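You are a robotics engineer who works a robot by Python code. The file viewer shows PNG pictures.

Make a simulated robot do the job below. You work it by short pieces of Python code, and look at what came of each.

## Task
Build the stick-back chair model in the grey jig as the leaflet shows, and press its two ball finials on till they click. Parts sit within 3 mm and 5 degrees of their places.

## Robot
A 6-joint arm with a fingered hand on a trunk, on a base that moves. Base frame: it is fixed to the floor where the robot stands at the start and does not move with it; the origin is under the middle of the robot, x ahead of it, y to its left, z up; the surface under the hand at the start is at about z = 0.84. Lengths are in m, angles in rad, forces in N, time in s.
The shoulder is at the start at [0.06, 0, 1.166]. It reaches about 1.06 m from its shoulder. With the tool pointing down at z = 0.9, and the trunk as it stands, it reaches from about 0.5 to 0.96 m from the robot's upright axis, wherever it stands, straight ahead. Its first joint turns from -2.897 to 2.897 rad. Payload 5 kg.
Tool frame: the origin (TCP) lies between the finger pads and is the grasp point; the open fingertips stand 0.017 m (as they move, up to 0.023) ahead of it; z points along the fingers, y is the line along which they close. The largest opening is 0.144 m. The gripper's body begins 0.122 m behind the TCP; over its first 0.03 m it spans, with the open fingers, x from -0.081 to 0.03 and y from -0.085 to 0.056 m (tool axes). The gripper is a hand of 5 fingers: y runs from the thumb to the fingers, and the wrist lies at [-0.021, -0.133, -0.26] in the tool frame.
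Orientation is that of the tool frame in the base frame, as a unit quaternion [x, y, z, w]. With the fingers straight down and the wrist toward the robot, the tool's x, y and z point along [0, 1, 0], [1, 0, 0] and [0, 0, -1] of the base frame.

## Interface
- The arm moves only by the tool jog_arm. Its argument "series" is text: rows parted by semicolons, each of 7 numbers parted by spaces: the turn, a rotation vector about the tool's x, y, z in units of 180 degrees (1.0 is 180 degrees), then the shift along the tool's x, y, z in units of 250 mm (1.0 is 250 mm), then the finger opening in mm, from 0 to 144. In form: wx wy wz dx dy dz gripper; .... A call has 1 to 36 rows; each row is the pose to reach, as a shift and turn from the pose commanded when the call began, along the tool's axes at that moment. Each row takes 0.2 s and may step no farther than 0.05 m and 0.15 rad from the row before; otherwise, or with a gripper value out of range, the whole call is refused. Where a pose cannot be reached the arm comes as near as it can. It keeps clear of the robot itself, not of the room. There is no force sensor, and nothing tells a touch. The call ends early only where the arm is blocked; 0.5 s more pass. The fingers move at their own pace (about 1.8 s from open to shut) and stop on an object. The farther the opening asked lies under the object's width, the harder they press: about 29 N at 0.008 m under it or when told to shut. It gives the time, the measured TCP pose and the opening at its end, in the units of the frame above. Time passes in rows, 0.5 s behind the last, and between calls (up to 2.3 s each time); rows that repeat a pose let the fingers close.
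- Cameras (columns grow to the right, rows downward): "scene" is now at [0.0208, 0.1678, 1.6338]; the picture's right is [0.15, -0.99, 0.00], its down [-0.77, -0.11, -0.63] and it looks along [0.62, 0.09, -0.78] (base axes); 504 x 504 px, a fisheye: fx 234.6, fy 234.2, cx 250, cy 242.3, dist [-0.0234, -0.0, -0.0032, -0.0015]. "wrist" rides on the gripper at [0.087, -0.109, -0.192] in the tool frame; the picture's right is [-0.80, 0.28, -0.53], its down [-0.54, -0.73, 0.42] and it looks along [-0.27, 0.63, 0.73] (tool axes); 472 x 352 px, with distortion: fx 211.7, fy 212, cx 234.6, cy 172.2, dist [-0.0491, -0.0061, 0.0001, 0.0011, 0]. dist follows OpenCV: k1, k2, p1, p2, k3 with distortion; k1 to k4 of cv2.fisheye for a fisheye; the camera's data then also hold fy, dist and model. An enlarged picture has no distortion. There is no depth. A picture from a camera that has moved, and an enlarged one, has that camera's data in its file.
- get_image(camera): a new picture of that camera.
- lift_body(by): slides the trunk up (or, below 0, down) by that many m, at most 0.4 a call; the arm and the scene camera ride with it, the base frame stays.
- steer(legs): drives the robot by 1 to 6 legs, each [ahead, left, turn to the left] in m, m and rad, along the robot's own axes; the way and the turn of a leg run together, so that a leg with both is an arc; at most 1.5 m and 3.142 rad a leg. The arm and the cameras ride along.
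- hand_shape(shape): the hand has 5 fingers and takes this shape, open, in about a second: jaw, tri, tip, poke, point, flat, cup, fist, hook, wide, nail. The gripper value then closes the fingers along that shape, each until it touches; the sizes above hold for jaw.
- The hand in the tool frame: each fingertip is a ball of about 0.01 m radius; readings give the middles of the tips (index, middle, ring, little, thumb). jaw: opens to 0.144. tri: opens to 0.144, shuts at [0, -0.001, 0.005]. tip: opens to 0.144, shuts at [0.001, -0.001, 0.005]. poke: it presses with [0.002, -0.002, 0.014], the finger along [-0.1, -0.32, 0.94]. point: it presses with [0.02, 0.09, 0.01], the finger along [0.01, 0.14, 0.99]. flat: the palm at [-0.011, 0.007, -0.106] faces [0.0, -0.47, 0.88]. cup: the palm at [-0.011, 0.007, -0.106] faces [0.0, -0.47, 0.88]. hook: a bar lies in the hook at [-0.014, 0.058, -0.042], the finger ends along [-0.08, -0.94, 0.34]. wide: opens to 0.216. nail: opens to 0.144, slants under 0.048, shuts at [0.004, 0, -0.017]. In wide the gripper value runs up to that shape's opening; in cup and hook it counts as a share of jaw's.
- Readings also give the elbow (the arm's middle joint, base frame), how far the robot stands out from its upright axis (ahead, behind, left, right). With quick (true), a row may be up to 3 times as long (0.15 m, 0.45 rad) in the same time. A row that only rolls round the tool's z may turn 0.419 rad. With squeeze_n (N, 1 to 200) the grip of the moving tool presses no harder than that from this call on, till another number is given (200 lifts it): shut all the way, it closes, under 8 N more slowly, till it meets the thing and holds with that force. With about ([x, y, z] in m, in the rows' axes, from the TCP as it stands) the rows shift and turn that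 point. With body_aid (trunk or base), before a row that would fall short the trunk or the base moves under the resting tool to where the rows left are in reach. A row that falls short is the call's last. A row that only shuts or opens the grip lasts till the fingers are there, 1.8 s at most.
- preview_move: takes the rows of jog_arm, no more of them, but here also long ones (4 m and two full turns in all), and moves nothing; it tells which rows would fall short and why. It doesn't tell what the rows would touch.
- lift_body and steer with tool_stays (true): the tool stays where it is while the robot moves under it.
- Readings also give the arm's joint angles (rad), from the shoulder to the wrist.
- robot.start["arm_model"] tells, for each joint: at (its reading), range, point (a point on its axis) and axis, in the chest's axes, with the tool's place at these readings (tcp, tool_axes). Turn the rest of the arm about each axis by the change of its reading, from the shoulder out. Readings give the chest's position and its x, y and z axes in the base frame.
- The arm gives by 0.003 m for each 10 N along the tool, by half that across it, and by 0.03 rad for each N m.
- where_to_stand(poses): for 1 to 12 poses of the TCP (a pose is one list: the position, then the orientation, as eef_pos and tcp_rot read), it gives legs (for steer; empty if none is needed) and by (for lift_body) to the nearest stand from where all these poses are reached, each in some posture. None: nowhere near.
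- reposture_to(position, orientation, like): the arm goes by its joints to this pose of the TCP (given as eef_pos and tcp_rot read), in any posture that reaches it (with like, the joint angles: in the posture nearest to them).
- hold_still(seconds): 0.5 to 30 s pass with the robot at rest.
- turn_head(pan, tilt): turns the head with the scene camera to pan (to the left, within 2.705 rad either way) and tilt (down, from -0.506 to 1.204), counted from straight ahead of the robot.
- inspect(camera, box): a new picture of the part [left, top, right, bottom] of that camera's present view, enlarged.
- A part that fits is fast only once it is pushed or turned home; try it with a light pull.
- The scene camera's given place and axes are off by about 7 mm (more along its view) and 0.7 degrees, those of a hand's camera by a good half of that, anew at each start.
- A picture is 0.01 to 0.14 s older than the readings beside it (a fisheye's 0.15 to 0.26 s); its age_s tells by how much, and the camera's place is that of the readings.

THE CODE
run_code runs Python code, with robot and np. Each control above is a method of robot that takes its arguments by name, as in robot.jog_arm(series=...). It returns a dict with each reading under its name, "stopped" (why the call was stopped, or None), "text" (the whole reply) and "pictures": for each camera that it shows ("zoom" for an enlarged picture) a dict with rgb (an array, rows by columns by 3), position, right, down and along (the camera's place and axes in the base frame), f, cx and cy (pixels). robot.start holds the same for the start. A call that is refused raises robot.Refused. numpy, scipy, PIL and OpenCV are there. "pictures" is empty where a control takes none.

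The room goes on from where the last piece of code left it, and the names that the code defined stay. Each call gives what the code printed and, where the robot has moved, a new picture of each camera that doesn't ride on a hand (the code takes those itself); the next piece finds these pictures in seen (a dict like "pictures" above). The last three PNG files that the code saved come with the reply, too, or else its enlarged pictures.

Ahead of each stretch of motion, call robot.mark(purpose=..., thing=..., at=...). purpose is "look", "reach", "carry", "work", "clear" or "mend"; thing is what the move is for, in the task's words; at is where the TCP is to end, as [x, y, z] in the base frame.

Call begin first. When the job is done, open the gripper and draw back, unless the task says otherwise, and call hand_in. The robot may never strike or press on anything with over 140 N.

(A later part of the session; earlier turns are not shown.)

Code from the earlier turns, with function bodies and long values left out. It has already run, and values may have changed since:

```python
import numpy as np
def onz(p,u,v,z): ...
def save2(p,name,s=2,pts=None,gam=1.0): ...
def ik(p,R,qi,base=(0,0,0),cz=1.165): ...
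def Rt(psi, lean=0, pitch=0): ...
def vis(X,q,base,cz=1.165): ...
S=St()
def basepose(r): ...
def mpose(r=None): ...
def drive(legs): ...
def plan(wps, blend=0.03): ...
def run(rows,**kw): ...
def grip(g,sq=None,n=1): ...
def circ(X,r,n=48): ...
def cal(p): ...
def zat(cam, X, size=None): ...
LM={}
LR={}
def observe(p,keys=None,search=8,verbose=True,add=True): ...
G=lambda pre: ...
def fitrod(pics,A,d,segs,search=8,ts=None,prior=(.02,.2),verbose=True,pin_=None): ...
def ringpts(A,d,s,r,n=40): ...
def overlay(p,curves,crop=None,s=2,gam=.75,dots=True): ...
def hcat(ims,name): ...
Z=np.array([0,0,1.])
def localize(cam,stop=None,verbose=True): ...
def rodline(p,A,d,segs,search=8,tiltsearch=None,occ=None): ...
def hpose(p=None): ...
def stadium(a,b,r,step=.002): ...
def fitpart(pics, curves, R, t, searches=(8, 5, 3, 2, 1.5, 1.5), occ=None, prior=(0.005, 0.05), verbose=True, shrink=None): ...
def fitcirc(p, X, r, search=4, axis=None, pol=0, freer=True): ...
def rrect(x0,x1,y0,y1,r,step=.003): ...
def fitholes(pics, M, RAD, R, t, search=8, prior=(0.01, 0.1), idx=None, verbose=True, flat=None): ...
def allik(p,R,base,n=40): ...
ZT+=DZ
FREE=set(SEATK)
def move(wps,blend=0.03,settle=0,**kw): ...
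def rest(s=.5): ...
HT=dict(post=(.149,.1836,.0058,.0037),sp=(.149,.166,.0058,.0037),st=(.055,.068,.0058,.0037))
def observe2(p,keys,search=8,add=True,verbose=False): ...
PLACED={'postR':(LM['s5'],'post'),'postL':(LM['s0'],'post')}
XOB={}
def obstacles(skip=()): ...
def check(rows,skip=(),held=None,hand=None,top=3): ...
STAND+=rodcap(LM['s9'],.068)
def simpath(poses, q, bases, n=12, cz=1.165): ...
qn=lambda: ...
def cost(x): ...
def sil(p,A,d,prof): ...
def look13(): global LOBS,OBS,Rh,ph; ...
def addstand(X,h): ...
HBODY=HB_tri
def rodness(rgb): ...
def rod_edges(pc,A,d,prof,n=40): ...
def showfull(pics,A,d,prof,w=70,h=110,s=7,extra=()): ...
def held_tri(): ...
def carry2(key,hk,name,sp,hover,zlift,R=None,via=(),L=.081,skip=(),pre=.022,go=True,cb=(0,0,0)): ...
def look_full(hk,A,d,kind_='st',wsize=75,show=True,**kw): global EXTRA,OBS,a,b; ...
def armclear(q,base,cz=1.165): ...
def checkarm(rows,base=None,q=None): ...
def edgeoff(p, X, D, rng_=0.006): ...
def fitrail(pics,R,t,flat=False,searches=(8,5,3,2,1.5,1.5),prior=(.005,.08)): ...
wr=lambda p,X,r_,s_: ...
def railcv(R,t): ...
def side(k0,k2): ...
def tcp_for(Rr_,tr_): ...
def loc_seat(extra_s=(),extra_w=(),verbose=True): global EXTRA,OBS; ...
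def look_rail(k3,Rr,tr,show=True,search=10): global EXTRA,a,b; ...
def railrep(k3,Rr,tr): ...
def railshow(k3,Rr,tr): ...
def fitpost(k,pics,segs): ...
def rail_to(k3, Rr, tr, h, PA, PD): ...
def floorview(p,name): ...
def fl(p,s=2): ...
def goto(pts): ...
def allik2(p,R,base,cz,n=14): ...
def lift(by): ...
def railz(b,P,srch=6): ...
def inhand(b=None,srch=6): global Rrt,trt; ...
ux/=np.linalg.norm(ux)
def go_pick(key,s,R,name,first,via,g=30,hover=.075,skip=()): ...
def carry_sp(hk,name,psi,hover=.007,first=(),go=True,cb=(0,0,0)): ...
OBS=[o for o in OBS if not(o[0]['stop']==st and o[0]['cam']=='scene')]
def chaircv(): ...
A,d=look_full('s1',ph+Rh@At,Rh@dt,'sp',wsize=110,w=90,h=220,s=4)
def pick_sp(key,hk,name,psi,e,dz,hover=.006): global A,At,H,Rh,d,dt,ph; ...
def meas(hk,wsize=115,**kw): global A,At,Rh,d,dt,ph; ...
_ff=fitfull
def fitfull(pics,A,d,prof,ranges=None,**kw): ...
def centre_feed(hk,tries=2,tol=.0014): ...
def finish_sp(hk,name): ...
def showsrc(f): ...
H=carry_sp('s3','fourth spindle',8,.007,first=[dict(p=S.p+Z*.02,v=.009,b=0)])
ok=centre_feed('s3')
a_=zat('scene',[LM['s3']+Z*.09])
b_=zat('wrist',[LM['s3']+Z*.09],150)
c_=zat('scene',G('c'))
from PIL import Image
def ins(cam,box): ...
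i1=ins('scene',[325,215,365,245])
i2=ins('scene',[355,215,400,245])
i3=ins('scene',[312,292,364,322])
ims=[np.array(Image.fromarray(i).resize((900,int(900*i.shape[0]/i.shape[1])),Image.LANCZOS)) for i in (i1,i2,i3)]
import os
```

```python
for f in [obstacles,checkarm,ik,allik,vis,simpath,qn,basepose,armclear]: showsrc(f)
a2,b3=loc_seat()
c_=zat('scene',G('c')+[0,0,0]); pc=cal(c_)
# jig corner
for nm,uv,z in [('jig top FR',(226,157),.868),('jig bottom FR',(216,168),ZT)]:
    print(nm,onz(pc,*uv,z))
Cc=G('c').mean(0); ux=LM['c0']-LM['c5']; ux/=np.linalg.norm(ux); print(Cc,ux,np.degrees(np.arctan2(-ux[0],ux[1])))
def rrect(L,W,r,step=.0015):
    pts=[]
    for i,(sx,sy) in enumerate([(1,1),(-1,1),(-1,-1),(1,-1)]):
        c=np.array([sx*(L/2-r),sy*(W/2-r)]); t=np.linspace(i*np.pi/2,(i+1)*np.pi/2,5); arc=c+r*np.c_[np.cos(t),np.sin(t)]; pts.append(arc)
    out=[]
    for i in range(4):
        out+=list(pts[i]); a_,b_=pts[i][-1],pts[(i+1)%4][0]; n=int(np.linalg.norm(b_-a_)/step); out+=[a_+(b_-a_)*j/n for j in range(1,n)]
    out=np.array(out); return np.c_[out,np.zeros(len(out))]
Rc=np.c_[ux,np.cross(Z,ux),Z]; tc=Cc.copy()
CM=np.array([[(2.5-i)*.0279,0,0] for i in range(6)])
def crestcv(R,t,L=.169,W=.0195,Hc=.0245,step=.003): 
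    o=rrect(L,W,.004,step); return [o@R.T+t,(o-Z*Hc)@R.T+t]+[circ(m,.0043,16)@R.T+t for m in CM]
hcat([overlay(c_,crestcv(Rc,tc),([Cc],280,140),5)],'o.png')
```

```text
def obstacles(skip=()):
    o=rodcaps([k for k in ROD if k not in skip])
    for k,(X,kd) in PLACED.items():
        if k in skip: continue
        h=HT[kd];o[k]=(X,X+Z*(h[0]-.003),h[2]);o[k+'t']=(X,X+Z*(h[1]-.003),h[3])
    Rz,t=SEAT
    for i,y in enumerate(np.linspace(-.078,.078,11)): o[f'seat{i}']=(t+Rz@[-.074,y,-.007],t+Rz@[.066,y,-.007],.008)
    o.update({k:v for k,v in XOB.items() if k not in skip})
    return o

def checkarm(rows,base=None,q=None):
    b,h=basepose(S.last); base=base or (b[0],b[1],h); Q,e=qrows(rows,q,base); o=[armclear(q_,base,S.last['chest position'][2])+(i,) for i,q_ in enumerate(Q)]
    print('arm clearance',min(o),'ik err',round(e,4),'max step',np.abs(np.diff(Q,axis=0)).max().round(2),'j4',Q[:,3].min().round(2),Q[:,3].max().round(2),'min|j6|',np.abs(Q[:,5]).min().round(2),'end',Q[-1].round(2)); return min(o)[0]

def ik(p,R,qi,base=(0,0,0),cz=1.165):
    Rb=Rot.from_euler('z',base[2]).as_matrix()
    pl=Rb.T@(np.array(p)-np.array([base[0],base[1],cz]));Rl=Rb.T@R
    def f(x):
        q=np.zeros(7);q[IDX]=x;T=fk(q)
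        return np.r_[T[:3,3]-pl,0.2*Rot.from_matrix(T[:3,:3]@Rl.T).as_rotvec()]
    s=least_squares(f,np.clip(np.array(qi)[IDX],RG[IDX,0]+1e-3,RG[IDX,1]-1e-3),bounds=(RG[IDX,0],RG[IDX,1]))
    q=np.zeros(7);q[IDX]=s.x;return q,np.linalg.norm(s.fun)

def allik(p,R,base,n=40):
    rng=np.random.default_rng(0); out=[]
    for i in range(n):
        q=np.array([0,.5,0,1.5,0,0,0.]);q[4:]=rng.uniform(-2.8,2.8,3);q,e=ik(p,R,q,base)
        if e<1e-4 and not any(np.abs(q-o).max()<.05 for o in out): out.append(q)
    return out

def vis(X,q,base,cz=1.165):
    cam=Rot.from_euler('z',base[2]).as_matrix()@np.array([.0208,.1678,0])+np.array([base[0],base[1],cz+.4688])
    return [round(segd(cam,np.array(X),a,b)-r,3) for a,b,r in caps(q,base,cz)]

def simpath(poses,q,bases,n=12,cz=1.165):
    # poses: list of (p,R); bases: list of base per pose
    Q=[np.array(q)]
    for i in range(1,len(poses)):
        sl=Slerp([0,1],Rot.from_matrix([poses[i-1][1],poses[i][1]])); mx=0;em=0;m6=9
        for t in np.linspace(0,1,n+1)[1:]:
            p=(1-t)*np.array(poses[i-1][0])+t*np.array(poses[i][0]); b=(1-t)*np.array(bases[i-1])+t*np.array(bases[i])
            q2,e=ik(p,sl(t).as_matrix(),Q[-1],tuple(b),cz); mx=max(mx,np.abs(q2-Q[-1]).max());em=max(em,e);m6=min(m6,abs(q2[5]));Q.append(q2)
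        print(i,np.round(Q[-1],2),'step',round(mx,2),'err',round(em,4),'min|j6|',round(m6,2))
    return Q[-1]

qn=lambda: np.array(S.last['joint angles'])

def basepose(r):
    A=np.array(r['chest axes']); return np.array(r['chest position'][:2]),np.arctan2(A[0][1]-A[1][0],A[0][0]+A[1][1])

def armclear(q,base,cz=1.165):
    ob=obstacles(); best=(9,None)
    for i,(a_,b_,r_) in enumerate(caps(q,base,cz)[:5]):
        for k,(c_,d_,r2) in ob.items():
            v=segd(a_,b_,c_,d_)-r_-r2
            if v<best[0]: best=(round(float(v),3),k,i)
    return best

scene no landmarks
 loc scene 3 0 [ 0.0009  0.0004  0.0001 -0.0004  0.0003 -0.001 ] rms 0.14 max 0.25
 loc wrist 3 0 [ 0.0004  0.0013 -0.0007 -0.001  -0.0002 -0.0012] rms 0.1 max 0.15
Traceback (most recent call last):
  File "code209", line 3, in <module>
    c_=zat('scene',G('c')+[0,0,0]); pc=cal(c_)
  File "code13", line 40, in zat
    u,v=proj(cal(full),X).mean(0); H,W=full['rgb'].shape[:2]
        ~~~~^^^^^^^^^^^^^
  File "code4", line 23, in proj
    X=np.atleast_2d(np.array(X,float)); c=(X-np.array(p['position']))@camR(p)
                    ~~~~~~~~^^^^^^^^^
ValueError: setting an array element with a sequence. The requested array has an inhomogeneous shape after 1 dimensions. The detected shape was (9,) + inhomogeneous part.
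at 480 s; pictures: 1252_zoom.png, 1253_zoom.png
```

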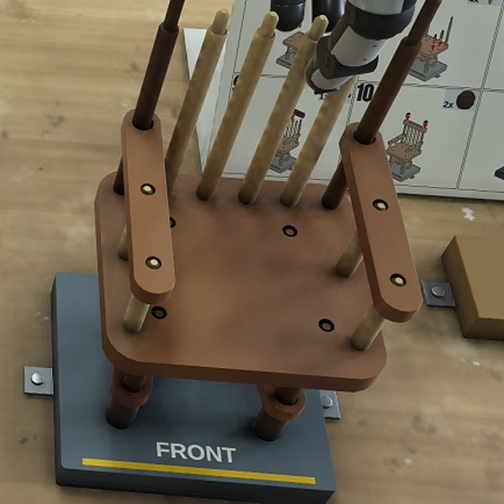

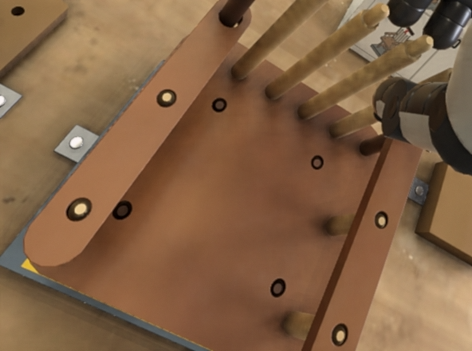

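```python
GA=lambda k:np.array(G(k))
EXTRA=list(STAND)
OBS=[o for o in OBS if o[0]['stop']!=S.last['time']]
c_=zat('scene',G('c')); a2=zat('scene',G('s')); b3=zat('wrist',G('s'),190)
observe(c_,[k for k in LM if k[0]=='c'],search=8); localize('scene')
observe2(a2,['s7','s10','s11'],3,verbose=True); observe2(b3,['s6','s7','s10','s11'],5,verbose=True); localize('scene'); localize('wrist')
for nm,k in [('m0','s8'),('m1','s9'),('m2','s12'),('m3','s13')]:
    X=LM[k]+Z*.0665; hs=[fitcirc(p,X,.00435,5,None,1) for p in (a2,b3)]
    print(nm,[(h['d'],h['D'],h['inl']) for h in hs],[((onz(cal(p),*h['uv'],X[2])-X)*1000).round(2) for p,h in zip((a2,b3),hs)])
pc=cal(c_)
Cc=GA('c').mean(0); ux=LM['c0']-LM['c5']; ux/=np.linalg.norm(ux); print(Cc,ux,np.degrees(np.arctan2(-ux[0],ux[1])))
def rrect(L,W,r,step=.0015):
    pts=[]
    for i,(sx,sy) in enumerate([(1,1),(-1,1),(-1,-1),(1,-1)]):
        c=np.array([sx*(L/2-r),sy*(W/2-r)]); t=np.linspace(i*np.pi/2,(i+1)*np.pi/2,5); arc=c+r*np.c_[np.cos(t),np.sin(t)]; pts.append(arc)
    out=[]
    for i in range(4):
        out+=list(pts[i]); a_,b_=pts[i][-1],pts[(i+1)%4][0]; n=int(np.linalg.norm(b_-a_)/step); out+=[a_+(b_-a_)*j/n for j in range(1,n)]
    out=np.array(out); return np.c_[out,np.zeros(len(out))]
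Rc=np.c_[ux,np.cross(Z,ux),Z]; tc=Cc.copy()
CM=np.array([[(2.5-i)*.0279,0,0] for i in range(6)])
def crestcv(R,t,L=.169,W=.0195,Hc=.0245,step=.003): 
    o=rrect(L,W,.004,step); return [o@R.T+t,(o-Z*Hc)@R.T+t]+[circ(m,.0043,16)@R.T+t for m in CM]
hcat([overlay(c_,crestcv(Rc,tc),([Cc],280,140),5)],'o.png')
hcat([overlay(c_,[],None,2)],'p.png')
```

```text
scene 479.9 c0(0.3,-0.2;8.7) c1(0.3,-0.3;8.7) c2(0.4,-0.4;8.7) c3(0.4,-0.4;8.7) c4(0.3,-0.5;8.6) c5(0.4,-0.4;8.7)
 loc scene 6 0 [ 0.0005  0.0003  0.     -0.0004  0.0006 -0.0001] rms 0.03 max 0.07
scene [('s7', [-0.51, -0.03], 9.58, 1.0), ('s10', [-0.86, -0.47], 9.67, 1.0), ('s11', [-0.81, -0.37], 9.6, 1.0)]
wrist [('s6', [0.08, -0.16], 9.05, 1.0), ('s7', [-0.16, 0.1], 9.29, 1.0), ('s11', [-0.03, 0.01], 9.11, 1.0)]
 loc scene 9 0 [0.0015 0.0012 0.0001 0.0009 0.     0.0009] rms 0.14 max 0.32
 loc wrist 3 0 [ 0.0004  0.0014 -0.0006 -0.0009 -0.0002 -0.0013] rms 0.1 max 0.15
m0 [(array([ 0.92, -0.65]), np.float64(9.07), 1.0), (array([0.4 , 0.22]), np.float64(9.05), 1.0)] [array([ 0.62, -0.55,  0.  ]), array([ 0.02, -0.22,  0.  ])]
m1 [(array([ 0.21, -0.96]), np.float64(9.0), 1.0), (array([ 0.66, -0.48]), np.float64(8.98), 1.0)] [array([ 0.79, -0.21,  0.  ]), array([ 0.42, -0.27,  0.  ])]
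m2 [(array([-0.54, -0.69]), np.float64(9.12), 1.0), (array([-1.4, -0.1]), np.float64(9.09), 1.0)] [array([0.45, 0.31, 0.  ]), array([-0.21,  0.48,  0.  ])]
m3 [(array([-1.09, -1.2 ]), np.float64(9.06), 1.0), (array([-0.07, -0.95]), np.float64(9.07), 0.92)] [array([0.77, 0.51, 0.  ]), array([0.31, 0.24, 0.  ])]
[0.4714 0.1428 0.8663] [-0.0213  0.9998 -0.0001] 1.2218799032701504
at 480 s; pictures: o.png, p.png
```

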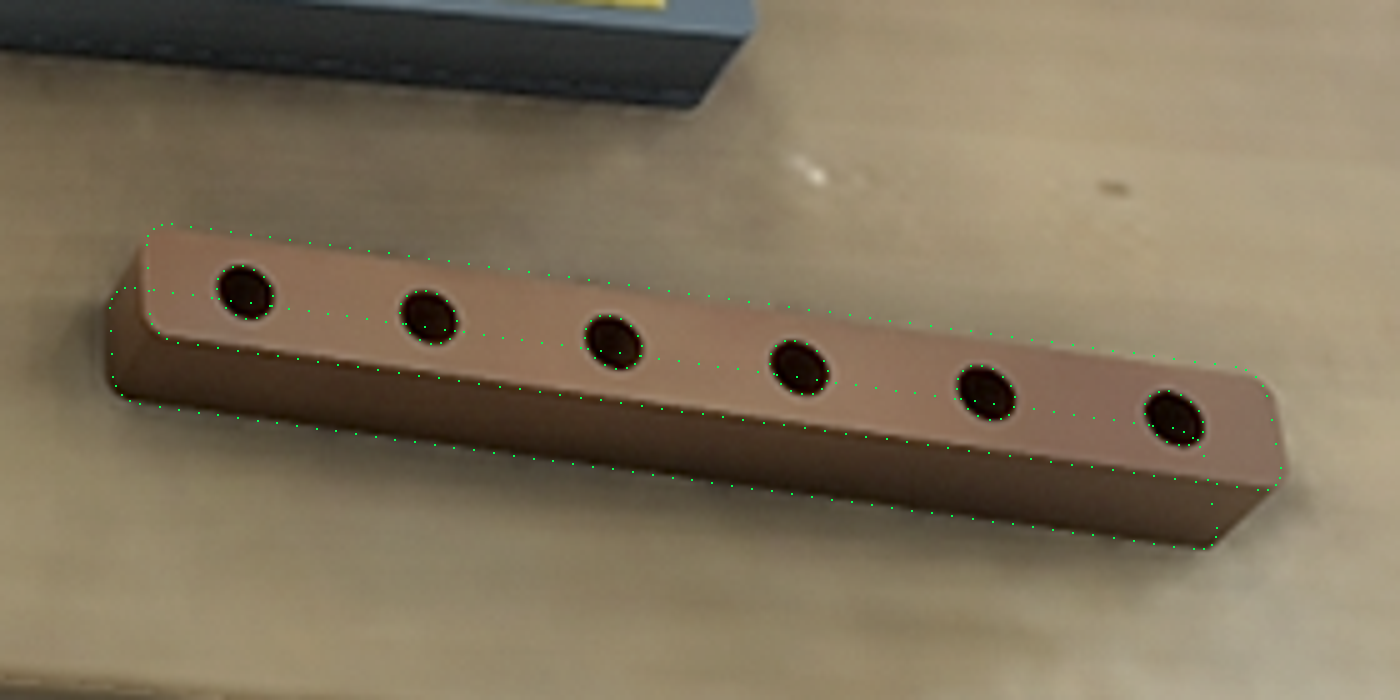

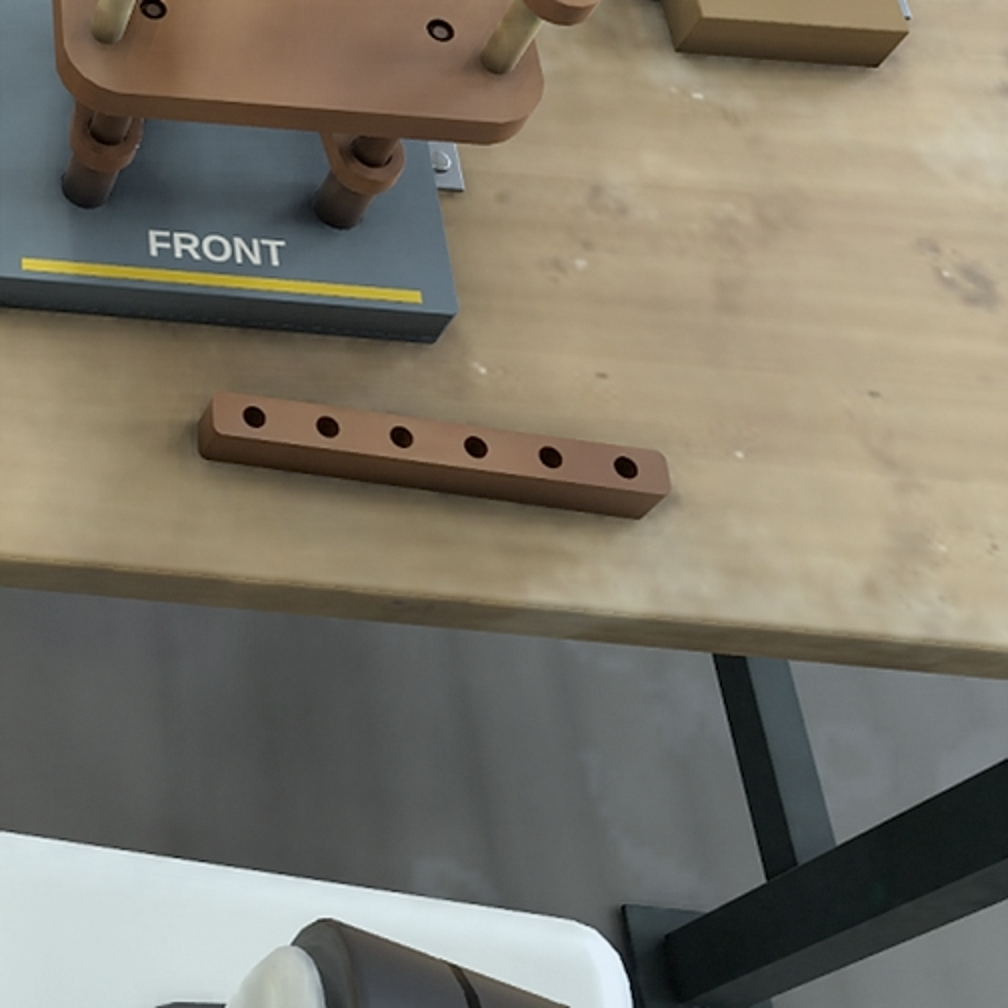

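```python
Jb=onz(pc,217,171,ZT); print('jig bottom corner',Jb, [onz(pc,229,157.5,z) for z in(.864,.868,.872)])
for nm,k,o in [('m0','s8',[.3,-.35]),('m1','s9',[.55,-.25]),('m2','s12',[.1,.4]),('m3','s13',[.5,.35])]:
    LM[nm]=LM[k]+Z*.0665+np.r_[o,0]*.001; LR[nm]=.0045
PLACED['spC']=(LM['s3'].copy(),'sp')
XOB['jigF']=(np.array([Jb[0]+.008,Jb[1]+.008,.86]),np.array([Jb[0]+.008-.013,Jb[1]+.178,.86]),.011)
def opened(HB,g0,g):
    # rough model of the hand at another opening
    out=[]; dd=(g-g0)/2000
    for a_,b_,r_ in HB:
        def sh(x):
            x=np.array(x,float); w=np.clip((x[2]+.105)/.105,0,1); return x+[0,np.sign(x[1])*dd*w,0]
        out.append((sh(a_),sh(b_),r_))
    return out
HB40=opened(HBODY[:9],30,40)+HBODY[9:]
sv=(S.p.copy(),S.R.copy(),S.g)
for pitch in (0,4,8,-4,-8):
  for off in (0,-.014):
    R=Rt(1.2,0,pitch); tgt=Cc+ux*off; tgt[2]=ZT+.013; tgt=tgt-R@[0,0,.005]
    S.p=tgt+Z*.2;S.R=R
    print(pitch,off,'z axis',R[:,2].round(2),end=' ')
    check([(tgt+Z*z,R,40) for z in np.arange(.2,-.001,-.01)],hand=HB40,top=4)
S.p,S.R,S.g=sv
R=Rt(1.2); tgt=Cc.copy(); tgt[2]=ZT+.018
for bx in (.093,.03,0,-.03,-.06):
    for by in (.249,.30):
        q,e_=ik(tgt,R,qn(),(bx,by,.02),1.163); q2,e2=ik(tgt+Z*.3,R,q,(bx,by,.02),1.163);q3,e3=ik([.662,.235,1.2],Rt(4.4),qn(),(bx,by,.02),1.163); print(bx,by,q.round(2),round(e_,4),'|',q2.round(2),round(e2,4),'|',q3.round(2))
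```

```text
jig bottom corner [0.5264 0.1317 0.8415] [array([0.528 , 0.1291, 0.864 ]), array([0.5258, 0.1306, 0.868 ]), array([0.5236, 0.1321, 0.872 ])]
0 0 z axis [ 0.  0. -1.] clearance mm (row,part): [('seat', -4, 11, 4), ('railR', 0, 4, 4), ('jigF', 6, 20, 4), ('stRF', 14, 6, 4)] rows 21
0 -0.014 z axis [ 0.  0. -1.] clearance mm (row,part): [('seat', -4, 11, 4), ('railR', 4, 4, 4), ('jigF', 6, 20, 4), ('stRF', 18, 6, 4)] rows 21
4 0 z axis [-0.07 -0.   -1.  ] clearance mm (row,part): [('seat', -12, 18, 14), ('railR', -5, 11, 14), ('jigF', 3, 20, 4), ('stRF', 9, 12, 14)] rows 21
4 -0.014 z axis [-0.07 -0.   -1.  ] clearance mm (row,part): [('seat', -7, 11, 4), ('railR', 1, 4, 4), ('jigF', 3, 20, 4), ('stRF', 15, 5, 4)] rows 21
8 0 z axis [-0.14 -0.   -0.99] clearance mm (row,part): [('seat', -20, 17, 14), ('railR', -12, 11, 14), ('jigF', 0, 20, 4), ('stRF', 2, 12, 14)] rows 21
8 -0.014 z axis [-0.14 -0.   -0.99] clearance mm (row,part): [('seat', -11, 17, 14), ('railR', -3, 11, 14), ('jigF', 0, 20, 4), ('stRF', 10, 12, 14)] rows 21
-4 0 z axis [ 0.07  0.   -1.  ] clearance mm (row,part): [('seat', -1, 12, 4), ('railR', 3, 5, 4), ('jigF', 8, 20, 3), ('stRF', 18, 6, 4)] rows 21
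-4 -0.014 z axis [ 0.07  0.   -1.  ] clearance mm (row,part): [('seat', -1, 12, 4), ('railR', 7, 5, 4), ('jigF', 9, 20, 3), ('stRF', 21, 6, 4)] rows 21
-8 0 z axis [ 0.14  0.   -0.99] clearance mm (row,part): [('seat', 2, 12, 4), ('railR', 7, 5, 4), ('jigF', 10, 20, 3), ('stRF', 22, 6, 4)] rows 21
-8 -0.014 z axis [ 0.14  0.   -0.99] clearance mm (row,part): [('seat', 3, 12, 4), ('jigF', 10, 20, 3), ('railR', 10, 5, 4), ('stRF', 25, 6, 4)] rows 21
0.093 0.249 [ 0.66  0.23  0.    2.57  1.5   0.48 -2.36] 0.0387 | [ 0.63 -0.65  0.    2.43  0.21  1.02 -1.13] 0.0 | [ 0.14 -0.19  0.    1.99 -0.03  0.82 -0.51]
0.093 0.3 [ 0.81  0.24  0.    2.57  1.55  0.55 -2.57] 0.0195 | [ 0.79 -0.53  0.    2.36  0.29  1.07 -1.35] 0.0 | [ 0.27 -0.16  0.    1.97  0.07  0.86 -0.71]
0.03 0.249 [ 0.51  0.24  0.    2.57  2.07  0.43 -2.75] 0.0075 | [ 0.5  -0.46  0.    2.32  0.21  0.88 -0.98] 0.0 | [ 0.12 -0.01  0.    1.82 -0.05  0.82 -0.49]
0.03 0.3 [ 0.65  0.28  0.    2.52  1.91  0.49 -2.74] 0.0 | [ 0.65 -0.38  0.    2.26  0.29  0.93 -1.19] 0.0 | [ 0.24  0.01  0.    1.79  0.04  0.85 -0.66]
0 0.249 [ 0.46  0.28  0.    2.52  2.19  0.42 -2.82] 0.0 | [ 0.46 -0.38  0.    2.26  0.2   0.83 -0.92] 0.0 | [ 0.12  0.07  0.    1.72 -0.06  0.83 -0.48]
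0 0.3 [ 0.6   0.32  0.    2.45  1.92  0.45 -2.68] 0.0 | [ 0.6  -0.3   0.    2.2   0.28  0.89 -1.12] 0.0 | [ 0.22  0.09  0.    1.7   0.02  0.86 -0.64]
-0.03 0.249 [ 0.42  0.32  0.    2.44  2.19  0.39 -2.76] 0.0 | [ 0.42 -0.3   0.    2.19  0.19  0.8  -0.87] 0.0 | [ 0.11  0.16  0.    1.62 -0.07  0.85 -0.47]
-0.03 0.3 [ 0.55  0.36  0.    2.38  1.92  0.42 -2.61] 0.0 | [ 0.55 -0.23  0.    2.13  0.27  0.85 -1.06] 0.0 | [ 0.21  0.18  0.    1.6   0.    0.88 -0.62]
-0.06 0.249 [ 0.39  0.37  0.    2.36  2.17  0.35 -2.69] 0.0 | [ 0.39 -0.21  0.    2.12  0.18  0.77 -0.82] 0.0 | [ 0.11  0.24  0.    1.51 -0.09  0.88 -0.47]
-0.06 0.3 [ 0.51  0.4   0.    2.3   1.89  0.38 -2.53] 0.0 | [ 0.51 -0.15  0.    2.06  0.26  0.82 -1.01] 0.0 | [ 0.2   0.26  0.    1.49 -0.02  0.9  -0.61]
at 480 s; pictures: none, as the robot has not moved
```

```python
robot.mark(purpose='clear',thing='fourth spindle',at=list(S.p+Z*.06))
move([dict(p=S.p+Z*.03,v=.014,b=0),dict(p=S.p+Z*.068+[-.005,0,0],v=.025,g=40)]); rest()
def loc_chair(extra_s=(),extra_w=(),verbose=True,crest=True):
    global OBS
    st=S.last['time']; OBS=[o for o in OBS if o[0]['stop']!=st]
    a2=zat('scene',G('s')+G('m')); b3=zat('wrist',G('s')+G('m'),190)
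    ks=['s6','s7','s10','s11','m0','m1','m2','m3']
    if crest and 'c0' in LM:
        observe(zat('scene',G('c')),[k for k in LM if k[0]=='c'],search=10,verbose=False)
    else:
        observe2(a2,ks,10)
    localize('scene',verbose=False)
    if not(crest and 'c0' in LM): OBS=[o for o in OBS if o[0]['stop']!=st]
    for p in (a2,)+tuple(extra_s): observe2(p,ks,3)
    observe2(b3,ks,7); localize('wrist',verbose=False)
    for p in extra_w: observe2(p,ks,3)
    localize('scene',verbose=verbose);localize('wrist',verbose=verbose); return a2,b3
EXTRA=list(STAND)
tops=[LM[f's{i}']+Z*.15 for i in range(6)]
a=zat('scene',tops); b=zat('wrist',tops,200); loc_chair([a],[b])
def rowcv(): return [ringpts(LM[f's{i}'],Z,s,r_,16) for i in range(6) for s,r_ in ([(.149,.0058),(.1853,.0018)] if i in(0,5) else [(.148,.0058),(.1657,.0018)])]
hcat([overlay(a,rowcv(),None,2),overlay(b,rowcv(),None,2)],'o.png')
```

```text
t 481.3 pos [0.6546 0.2203 1.2235] err mm [-0.6  1.1  0.1] rot err [ 0.0056 -0.0013 -0.0009] w 0.0391 stop None
  tips [0.0131, 0.0297, 0.0059] [-0.0008, -0.0306, 0.0041] q [0.206, -0.234, 0.0, 1.993, 0.066, 0.857, -0.703] chest [0.0922, 0.2482, 1.1623]
t 481.8 pos [0.6547 0.2204 1.2232] err mm [-0.5  1.2 -0.2] rot err [ 0.0056 -0.0013 -0.0009] w 0.0389 stop None
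  tips [0.0131, 0.0297, 0.0059] [-0.0008, -0.0306, 0.0041] q [0.206, -0.234, 0.0, 1.993, 0.068, 0.857, -0.703] chest [0.0922, 0.2482, 1.1623]
 loc scene 10 0 [ 0.0014  0.0012 -0.0001  0.0008 -0.0001  0.0005] rms 0.16 max 0.37
 loc wrist 6 0 [-0.0002 -0.0004  0.0006 -0.0009 -0.0012 -0.0002] rms 0.16 max 0.26
at 482 s; pictures: scene, o.png
```

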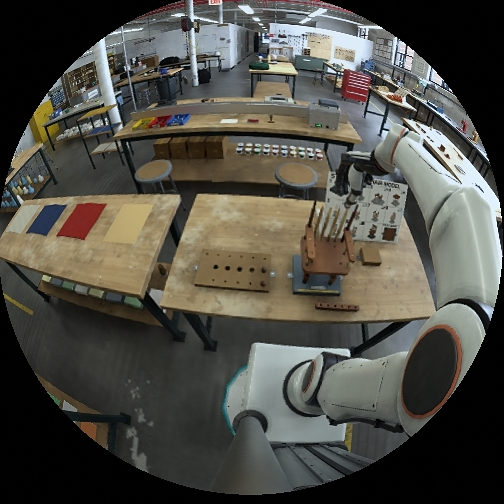

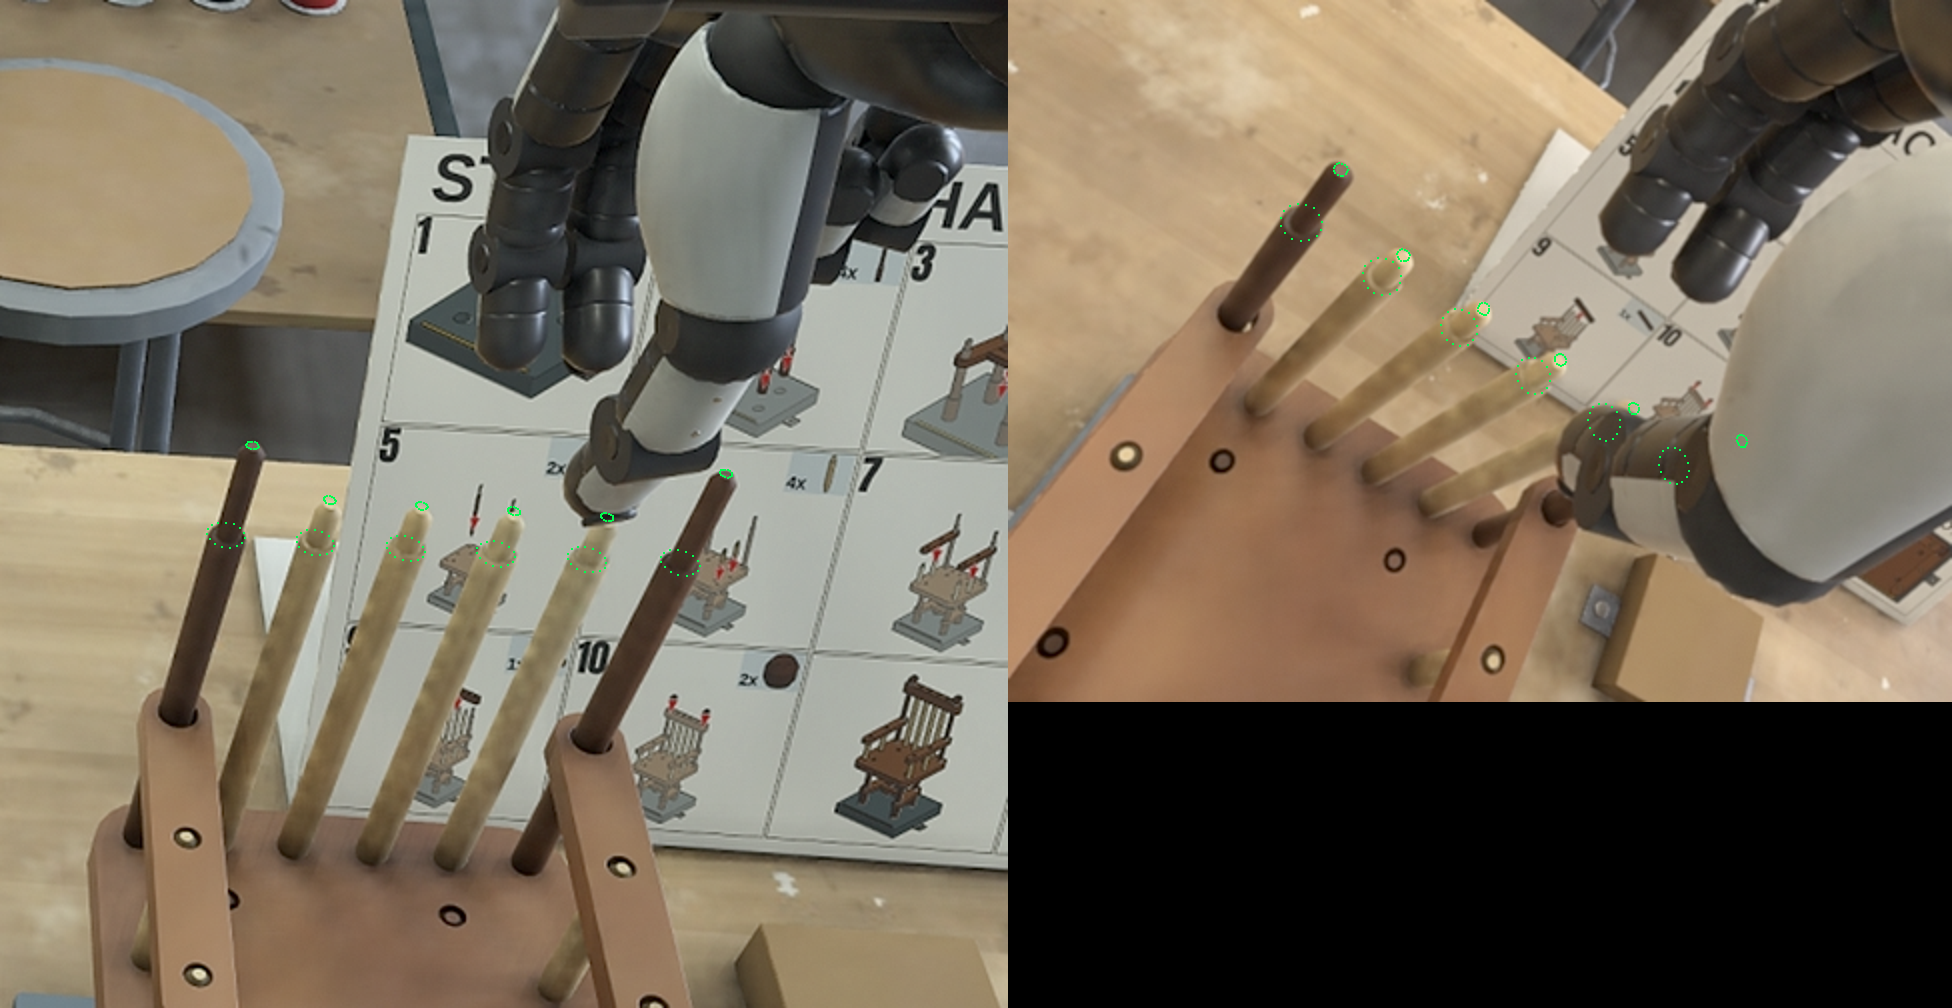

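```python
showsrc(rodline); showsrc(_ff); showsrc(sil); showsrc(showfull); print(HT)
TOPS={}
for i in range(6):
    k=f's{i}'; post=i in(0,5)
    segs=[(.075 if post else .03,.143,.0058)]+([(.153,.18,.00365)] if post else [])
    if i==1: segs=[(.075,.143,.0058)]
    bz=zat('wrist',[LM[k]+Z*.11],110)
    pics=[a,bz] if i<4 else [a]
    A_,d_,ms=fitrod(pics,LM[k],Z,segs,search=3,ts=2,prior=(.0006,.02))
    TOPS[k]=A_+d_*(.1853 if post else .1645); print(k,'top off',((TOPS[k]-LM[k])*1000).round(2))
```

```text
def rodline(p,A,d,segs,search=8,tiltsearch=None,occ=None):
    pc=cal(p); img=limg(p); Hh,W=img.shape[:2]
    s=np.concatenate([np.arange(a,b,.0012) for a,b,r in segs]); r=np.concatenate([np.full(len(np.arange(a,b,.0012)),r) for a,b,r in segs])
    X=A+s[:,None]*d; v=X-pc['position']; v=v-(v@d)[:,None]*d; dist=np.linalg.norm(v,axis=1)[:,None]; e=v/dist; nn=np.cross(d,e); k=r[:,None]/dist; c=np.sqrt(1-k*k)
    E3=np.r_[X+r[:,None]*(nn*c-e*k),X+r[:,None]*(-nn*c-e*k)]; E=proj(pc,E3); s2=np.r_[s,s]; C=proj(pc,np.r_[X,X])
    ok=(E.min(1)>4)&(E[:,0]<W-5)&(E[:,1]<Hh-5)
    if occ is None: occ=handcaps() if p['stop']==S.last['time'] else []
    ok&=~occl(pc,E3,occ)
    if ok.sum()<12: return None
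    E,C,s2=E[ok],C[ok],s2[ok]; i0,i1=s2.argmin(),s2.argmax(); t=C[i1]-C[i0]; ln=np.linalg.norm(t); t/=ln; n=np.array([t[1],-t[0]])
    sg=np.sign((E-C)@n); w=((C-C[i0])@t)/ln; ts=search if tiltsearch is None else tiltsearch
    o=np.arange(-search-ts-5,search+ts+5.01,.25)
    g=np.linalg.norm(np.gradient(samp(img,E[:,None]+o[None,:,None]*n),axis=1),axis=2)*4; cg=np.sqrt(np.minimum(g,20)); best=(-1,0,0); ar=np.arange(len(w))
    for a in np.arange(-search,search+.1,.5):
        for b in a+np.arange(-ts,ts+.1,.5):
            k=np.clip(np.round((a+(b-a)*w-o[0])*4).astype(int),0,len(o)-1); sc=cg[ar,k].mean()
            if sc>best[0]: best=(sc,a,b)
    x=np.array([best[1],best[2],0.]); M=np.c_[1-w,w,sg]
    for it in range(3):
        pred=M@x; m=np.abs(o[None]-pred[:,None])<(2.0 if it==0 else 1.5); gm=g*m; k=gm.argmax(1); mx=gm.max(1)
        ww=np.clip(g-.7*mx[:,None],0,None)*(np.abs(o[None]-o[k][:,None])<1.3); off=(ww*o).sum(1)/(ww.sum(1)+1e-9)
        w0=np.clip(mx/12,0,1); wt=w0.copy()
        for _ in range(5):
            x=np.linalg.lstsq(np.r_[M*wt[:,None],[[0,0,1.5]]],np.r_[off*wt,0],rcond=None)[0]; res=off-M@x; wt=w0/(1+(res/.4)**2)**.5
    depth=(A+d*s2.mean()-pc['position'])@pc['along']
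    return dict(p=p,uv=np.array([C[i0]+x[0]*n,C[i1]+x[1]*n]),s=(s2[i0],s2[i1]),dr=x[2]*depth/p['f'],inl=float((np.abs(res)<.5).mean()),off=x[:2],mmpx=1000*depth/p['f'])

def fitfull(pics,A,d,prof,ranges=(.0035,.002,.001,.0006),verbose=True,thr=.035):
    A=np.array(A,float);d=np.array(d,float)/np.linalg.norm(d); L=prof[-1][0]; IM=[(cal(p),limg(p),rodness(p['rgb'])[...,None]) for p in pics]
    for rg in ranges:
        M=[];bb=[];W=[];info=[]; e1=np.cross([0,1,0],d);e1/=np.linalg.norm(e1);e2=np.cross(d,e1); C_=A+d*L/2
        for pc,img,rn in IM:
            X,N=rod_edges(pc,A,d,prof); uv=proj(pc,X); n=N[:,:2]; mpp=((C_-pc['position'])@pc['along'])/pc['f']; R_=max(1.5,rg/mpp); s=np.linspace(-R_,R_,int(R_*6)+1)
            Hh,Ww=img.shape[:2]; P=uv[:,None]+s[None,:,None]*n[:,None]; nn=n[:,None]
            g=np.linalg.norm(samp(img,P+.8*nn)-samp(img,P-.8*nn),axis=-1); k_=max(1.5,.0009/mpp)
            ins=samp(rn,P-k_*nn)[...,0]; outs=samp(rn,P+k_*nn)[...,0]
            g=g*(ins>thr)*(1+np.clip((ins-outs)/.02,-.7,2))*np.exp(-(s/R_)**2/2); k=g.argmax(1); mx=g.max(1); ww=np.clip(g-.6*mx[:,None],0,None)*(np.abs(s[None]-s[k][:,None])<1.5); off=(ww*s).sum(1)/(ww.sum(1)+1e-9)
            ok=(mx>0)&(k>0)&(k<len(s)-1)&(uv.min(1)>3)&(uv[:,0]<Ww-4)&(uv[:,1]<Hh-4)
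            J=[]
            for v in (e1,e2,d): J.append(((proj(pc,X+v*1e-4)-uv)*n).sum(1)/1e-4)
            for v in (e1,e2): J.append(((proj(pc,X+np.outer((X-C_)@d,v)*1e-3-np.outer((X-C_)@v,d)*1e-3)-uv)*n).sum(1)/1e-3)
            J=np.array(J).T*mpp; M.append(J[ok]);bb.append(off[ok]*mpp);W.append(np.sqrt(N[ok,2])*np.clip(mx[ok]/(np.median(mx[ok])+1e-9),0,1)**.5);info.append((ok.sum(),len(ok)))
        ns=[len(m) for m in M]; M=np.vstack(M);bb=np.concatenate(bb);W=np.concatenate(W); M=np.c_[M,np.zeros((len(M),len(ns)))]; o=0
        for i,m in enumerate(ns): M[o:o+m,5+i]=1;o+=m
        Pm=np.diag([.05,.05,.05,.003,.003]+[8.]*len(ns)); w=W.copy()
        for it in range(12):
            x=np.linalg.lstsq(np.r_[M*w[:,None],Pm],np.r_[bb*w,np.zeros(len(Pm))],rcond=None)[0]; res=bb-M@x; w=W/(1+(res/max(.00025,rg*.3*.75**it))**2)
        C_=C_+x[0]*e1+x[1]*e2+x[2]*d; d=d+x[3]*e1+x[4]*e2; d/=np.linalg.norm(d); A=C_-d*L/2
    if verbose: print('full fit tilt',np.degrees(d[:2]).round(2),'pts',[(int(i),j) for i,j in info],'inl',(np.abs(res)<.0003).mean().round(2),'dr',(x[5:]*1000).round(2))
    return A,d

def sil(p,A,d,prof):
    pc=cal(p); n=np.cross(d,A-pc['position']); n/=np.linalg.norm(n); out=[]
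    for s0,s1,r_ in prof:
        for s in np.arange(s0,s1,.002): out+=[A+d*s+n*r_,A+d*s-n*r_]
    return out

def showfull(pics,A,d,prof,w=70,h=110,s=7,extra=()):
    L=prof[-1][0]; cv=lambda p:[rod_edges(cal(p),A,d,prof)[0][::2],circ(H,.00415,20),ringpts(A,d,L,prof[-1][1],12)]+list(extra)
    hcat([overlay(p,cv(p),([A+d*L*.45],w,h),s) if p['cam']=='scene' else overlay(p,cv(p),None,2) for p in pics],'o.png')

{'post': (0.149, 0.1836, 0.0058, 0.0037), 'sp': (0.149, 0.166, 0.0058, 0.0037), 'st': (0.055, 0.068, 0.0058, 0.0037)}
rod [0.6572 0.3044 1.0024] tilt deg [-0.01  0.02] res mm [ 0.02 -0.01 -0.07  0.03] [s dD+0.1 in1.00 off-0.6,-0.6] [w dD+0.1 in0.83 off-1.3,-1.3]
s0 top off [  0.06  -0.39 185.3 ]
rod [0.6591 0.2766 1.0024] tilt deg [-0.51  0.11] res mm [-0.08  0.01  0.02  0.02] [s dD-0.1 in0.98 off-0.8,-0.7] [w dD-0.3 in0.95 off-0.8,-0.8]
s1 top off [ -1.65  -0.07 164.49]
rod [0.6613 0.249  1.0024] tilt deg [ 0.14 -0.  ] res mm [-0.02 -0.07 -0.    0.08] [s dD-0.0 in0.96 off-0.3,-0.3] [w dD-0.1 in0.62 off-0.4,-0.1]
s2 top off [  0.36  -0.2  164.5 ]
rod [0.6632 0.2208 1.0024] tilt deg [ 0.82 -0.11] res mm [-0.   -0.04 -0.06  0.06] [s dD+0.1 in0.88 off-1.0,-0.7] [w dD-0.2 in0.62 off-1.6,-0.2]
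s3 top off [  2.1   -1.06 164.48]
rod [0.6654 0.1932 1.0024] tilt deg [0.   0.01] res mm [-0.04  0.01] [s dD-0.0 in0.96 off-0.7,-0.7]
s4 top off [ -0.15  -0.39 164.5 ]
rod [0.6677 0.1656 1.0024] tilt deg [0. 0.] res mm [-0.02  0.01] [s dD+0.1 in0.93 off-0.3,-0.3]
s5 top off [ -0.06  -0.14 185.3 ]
at 482 s; pictures: 1270_zoom.png, 1271_zoom.png, 1272_zoom.png
```

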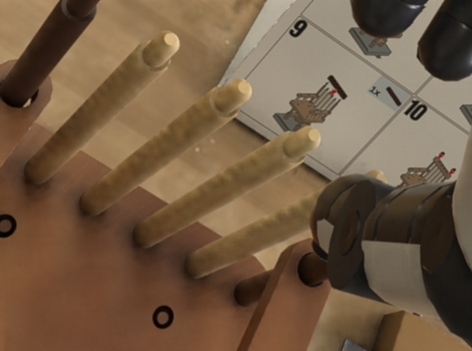

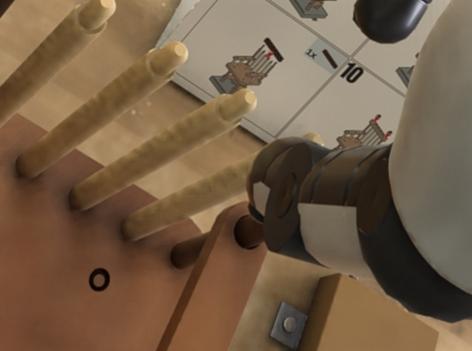

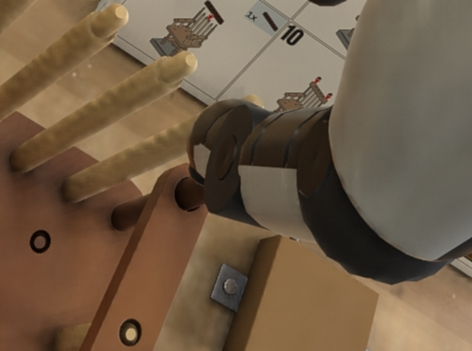

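```python
ims=[]
for i in range(4):
    k=f's{i}'; post=i in(0,5); X=LM[k]+Z*(.1853 if post else .1645)
    bz=zat('wrist',[X],79); h=fitcirc(bz,X,.0019,10,None,-1); hs=fitcirc(a,X,.0019,3,None,0)
    Pw=onz(cal(bz),*h['uv'],X[2]); 
    print(k,h['D'],h['inl'],((Pw-LM[k])*1000).round(2),'scene',hs['d'],hs['inl'])
    ims.append(overlay(bz,[circ(Pw,.0019,14)],([X],70,70),5))
hcat(ims,'o.png')
hcat([overlay(a,[circ(LM[f's{i}']+Z*(.1853 if i in(0,5) else .1645),.0019,8) for i in range(6)],([LM['s2']+Z*.165,LM['s3']+Z*.165],300,90),6)],'p.png')
```

```text
s0 3.88 0.88 [  0.08  -0.44 185.3 ] scene [0.56 0.32] 0.94
s1 4.39 0.5 [  0.11  -0.64 164.5 ] scene [0.78 0.69] 0.88
s2 4.21 0.62 [  0.26  -0.32 164.5 ] scene [0.09 0.42] 0.79
s3 4.09 0.6 [ -0.17  -0.44 164.5 ] scene [0.6  0.94] 0.94
at 482 s; pictures: o.png, p.png
```

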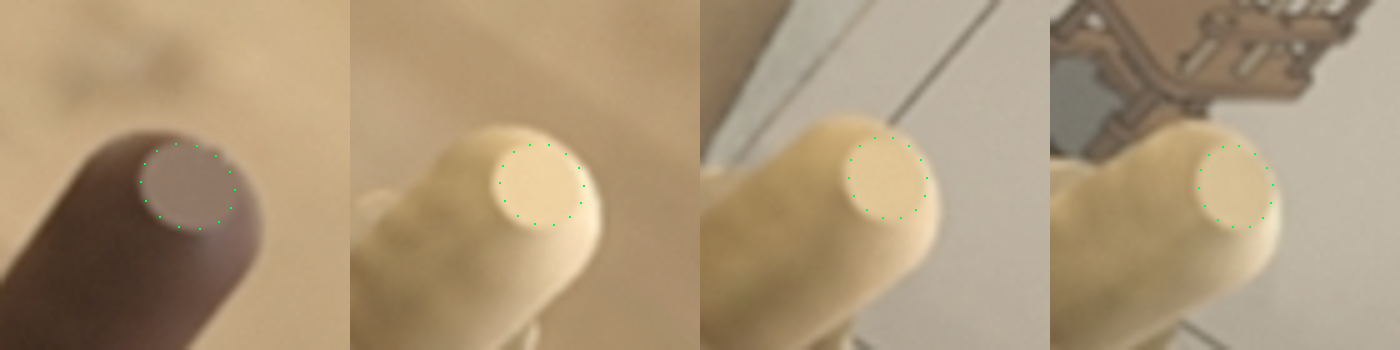

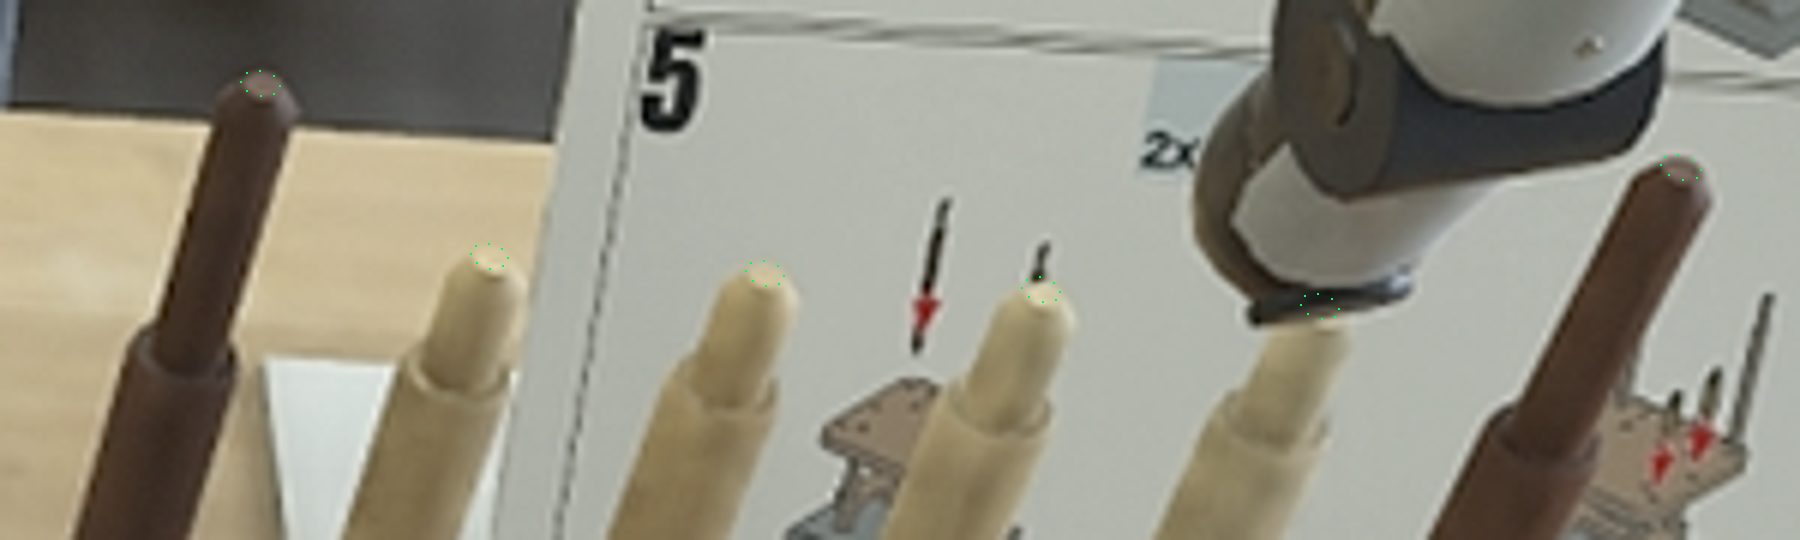

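```python
TOPS={f's{i}':LM[f's{i}']+[0.00005,-.0004,.1853 if i in(0,5) else .1645] for i in range(6)}
Rg=Rt(1.2,0,-4); gp=Cc+ux*(-.004); gp[2]=ZT+.0145; tgt=gp-Rg@[0,0,.005]
robot.mark(purpose='reach',thing='crest rail',at=list(tgt))
goto([(-0.04,0.252)])
S.p,S.R=mpose()
a2,b3=loc_chair(); ph,Rh=hpose(); print('hand-meas',(ph-S.p)*1000); S.p=ph.copy()
wp=[dict(p=[.462,.150,1.17],R=Rg,g=40,v=.04,b=.05),dict(p=tgt+[-.013,0,.10],v=.04,b=.03),dict(p=tgt+[-.003,0,.035],v=.025,b=.01),dict(p=tgt+[-.002,0,.026],v=.012)]
rows=plan(wp); c=check(rows,hand=HB40,top=4); ca=checkarm(rows)
sv=(S.p.copy(),S.R.copy()); S.p,S.R=rows[-1][0],rows[-1][1]; check([(tgt,Rg,40)],hand=HB40,top=4); S.p,S.R=sv
hcat([overlay(a2,chaircv(),None,2),overlay(b3,chaircv(),None,2)],'o.png')
```

```text
t 483.2 pos [0.5213 0.2245 1.2221] err mm [-1.6  1.3 -1.3] rot err [ 0.0026  0.0013 -0.0011] w 0.0391 stop None
  tips [0.0131, 0.0297, 0.0059] [-0.0008, -0.0306, 0.0041] q [0.206, -0.234, 0.0, 1.993, 0.068, 0.855, -0.703] chest [-0.0401, 0.2521, 1.1636]
t 483.7 pos [0.5212 0.2229 1.2229] err mm [-1.7 -0.3 -0.5] rot err [ 0.0056 -0.0013 -0.0025] w 0.0391 stop None
  tips [0.0131, 0.0297, 0.0059] [-0.0008, -0.0306, 0.0041] q [0.206, -0.234, 0.0, 1.993, 0.068, 0.857, -0.703] chest [-0.0397, 0.2525, 1.1631]
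 loc scene 9 0 [ 0.0009  0.0001 -0.0003  0.0001  0.0001  0.0007] rms 0.11 max 0.32
 loc wrist 3 0 [ 0.0003 -0.0012  0.0002  0.0017  0.0001 -0.001 ] rms 0.11 max 0.16
hand-meas [ 0.211   0.5026 -1.6889]
clearance mm (row,part): [('seat', 8, 12, 14), ('railR', 15, 7, 4), ('jigF', 21, 12, 3), ('stRF', 28, 12, 14)] rows 13
arm clearance (0.114, 'railR', 4, 13) ik err 0.0 max step 0.34 j4 1.99 2.49 min|j6| 0.35 end [ 0.46  0.25  0.    2.47  2.13  0.44 -2.74]
clearance mm (row,part): [('seat', 6, 0, 14), ('jigF', 9, 0, 3), ('stRF', 28, 0, 14), ('stRFt', 31, 0, 14)] rows 1
at 484 s; pictures: scene, o.png
```

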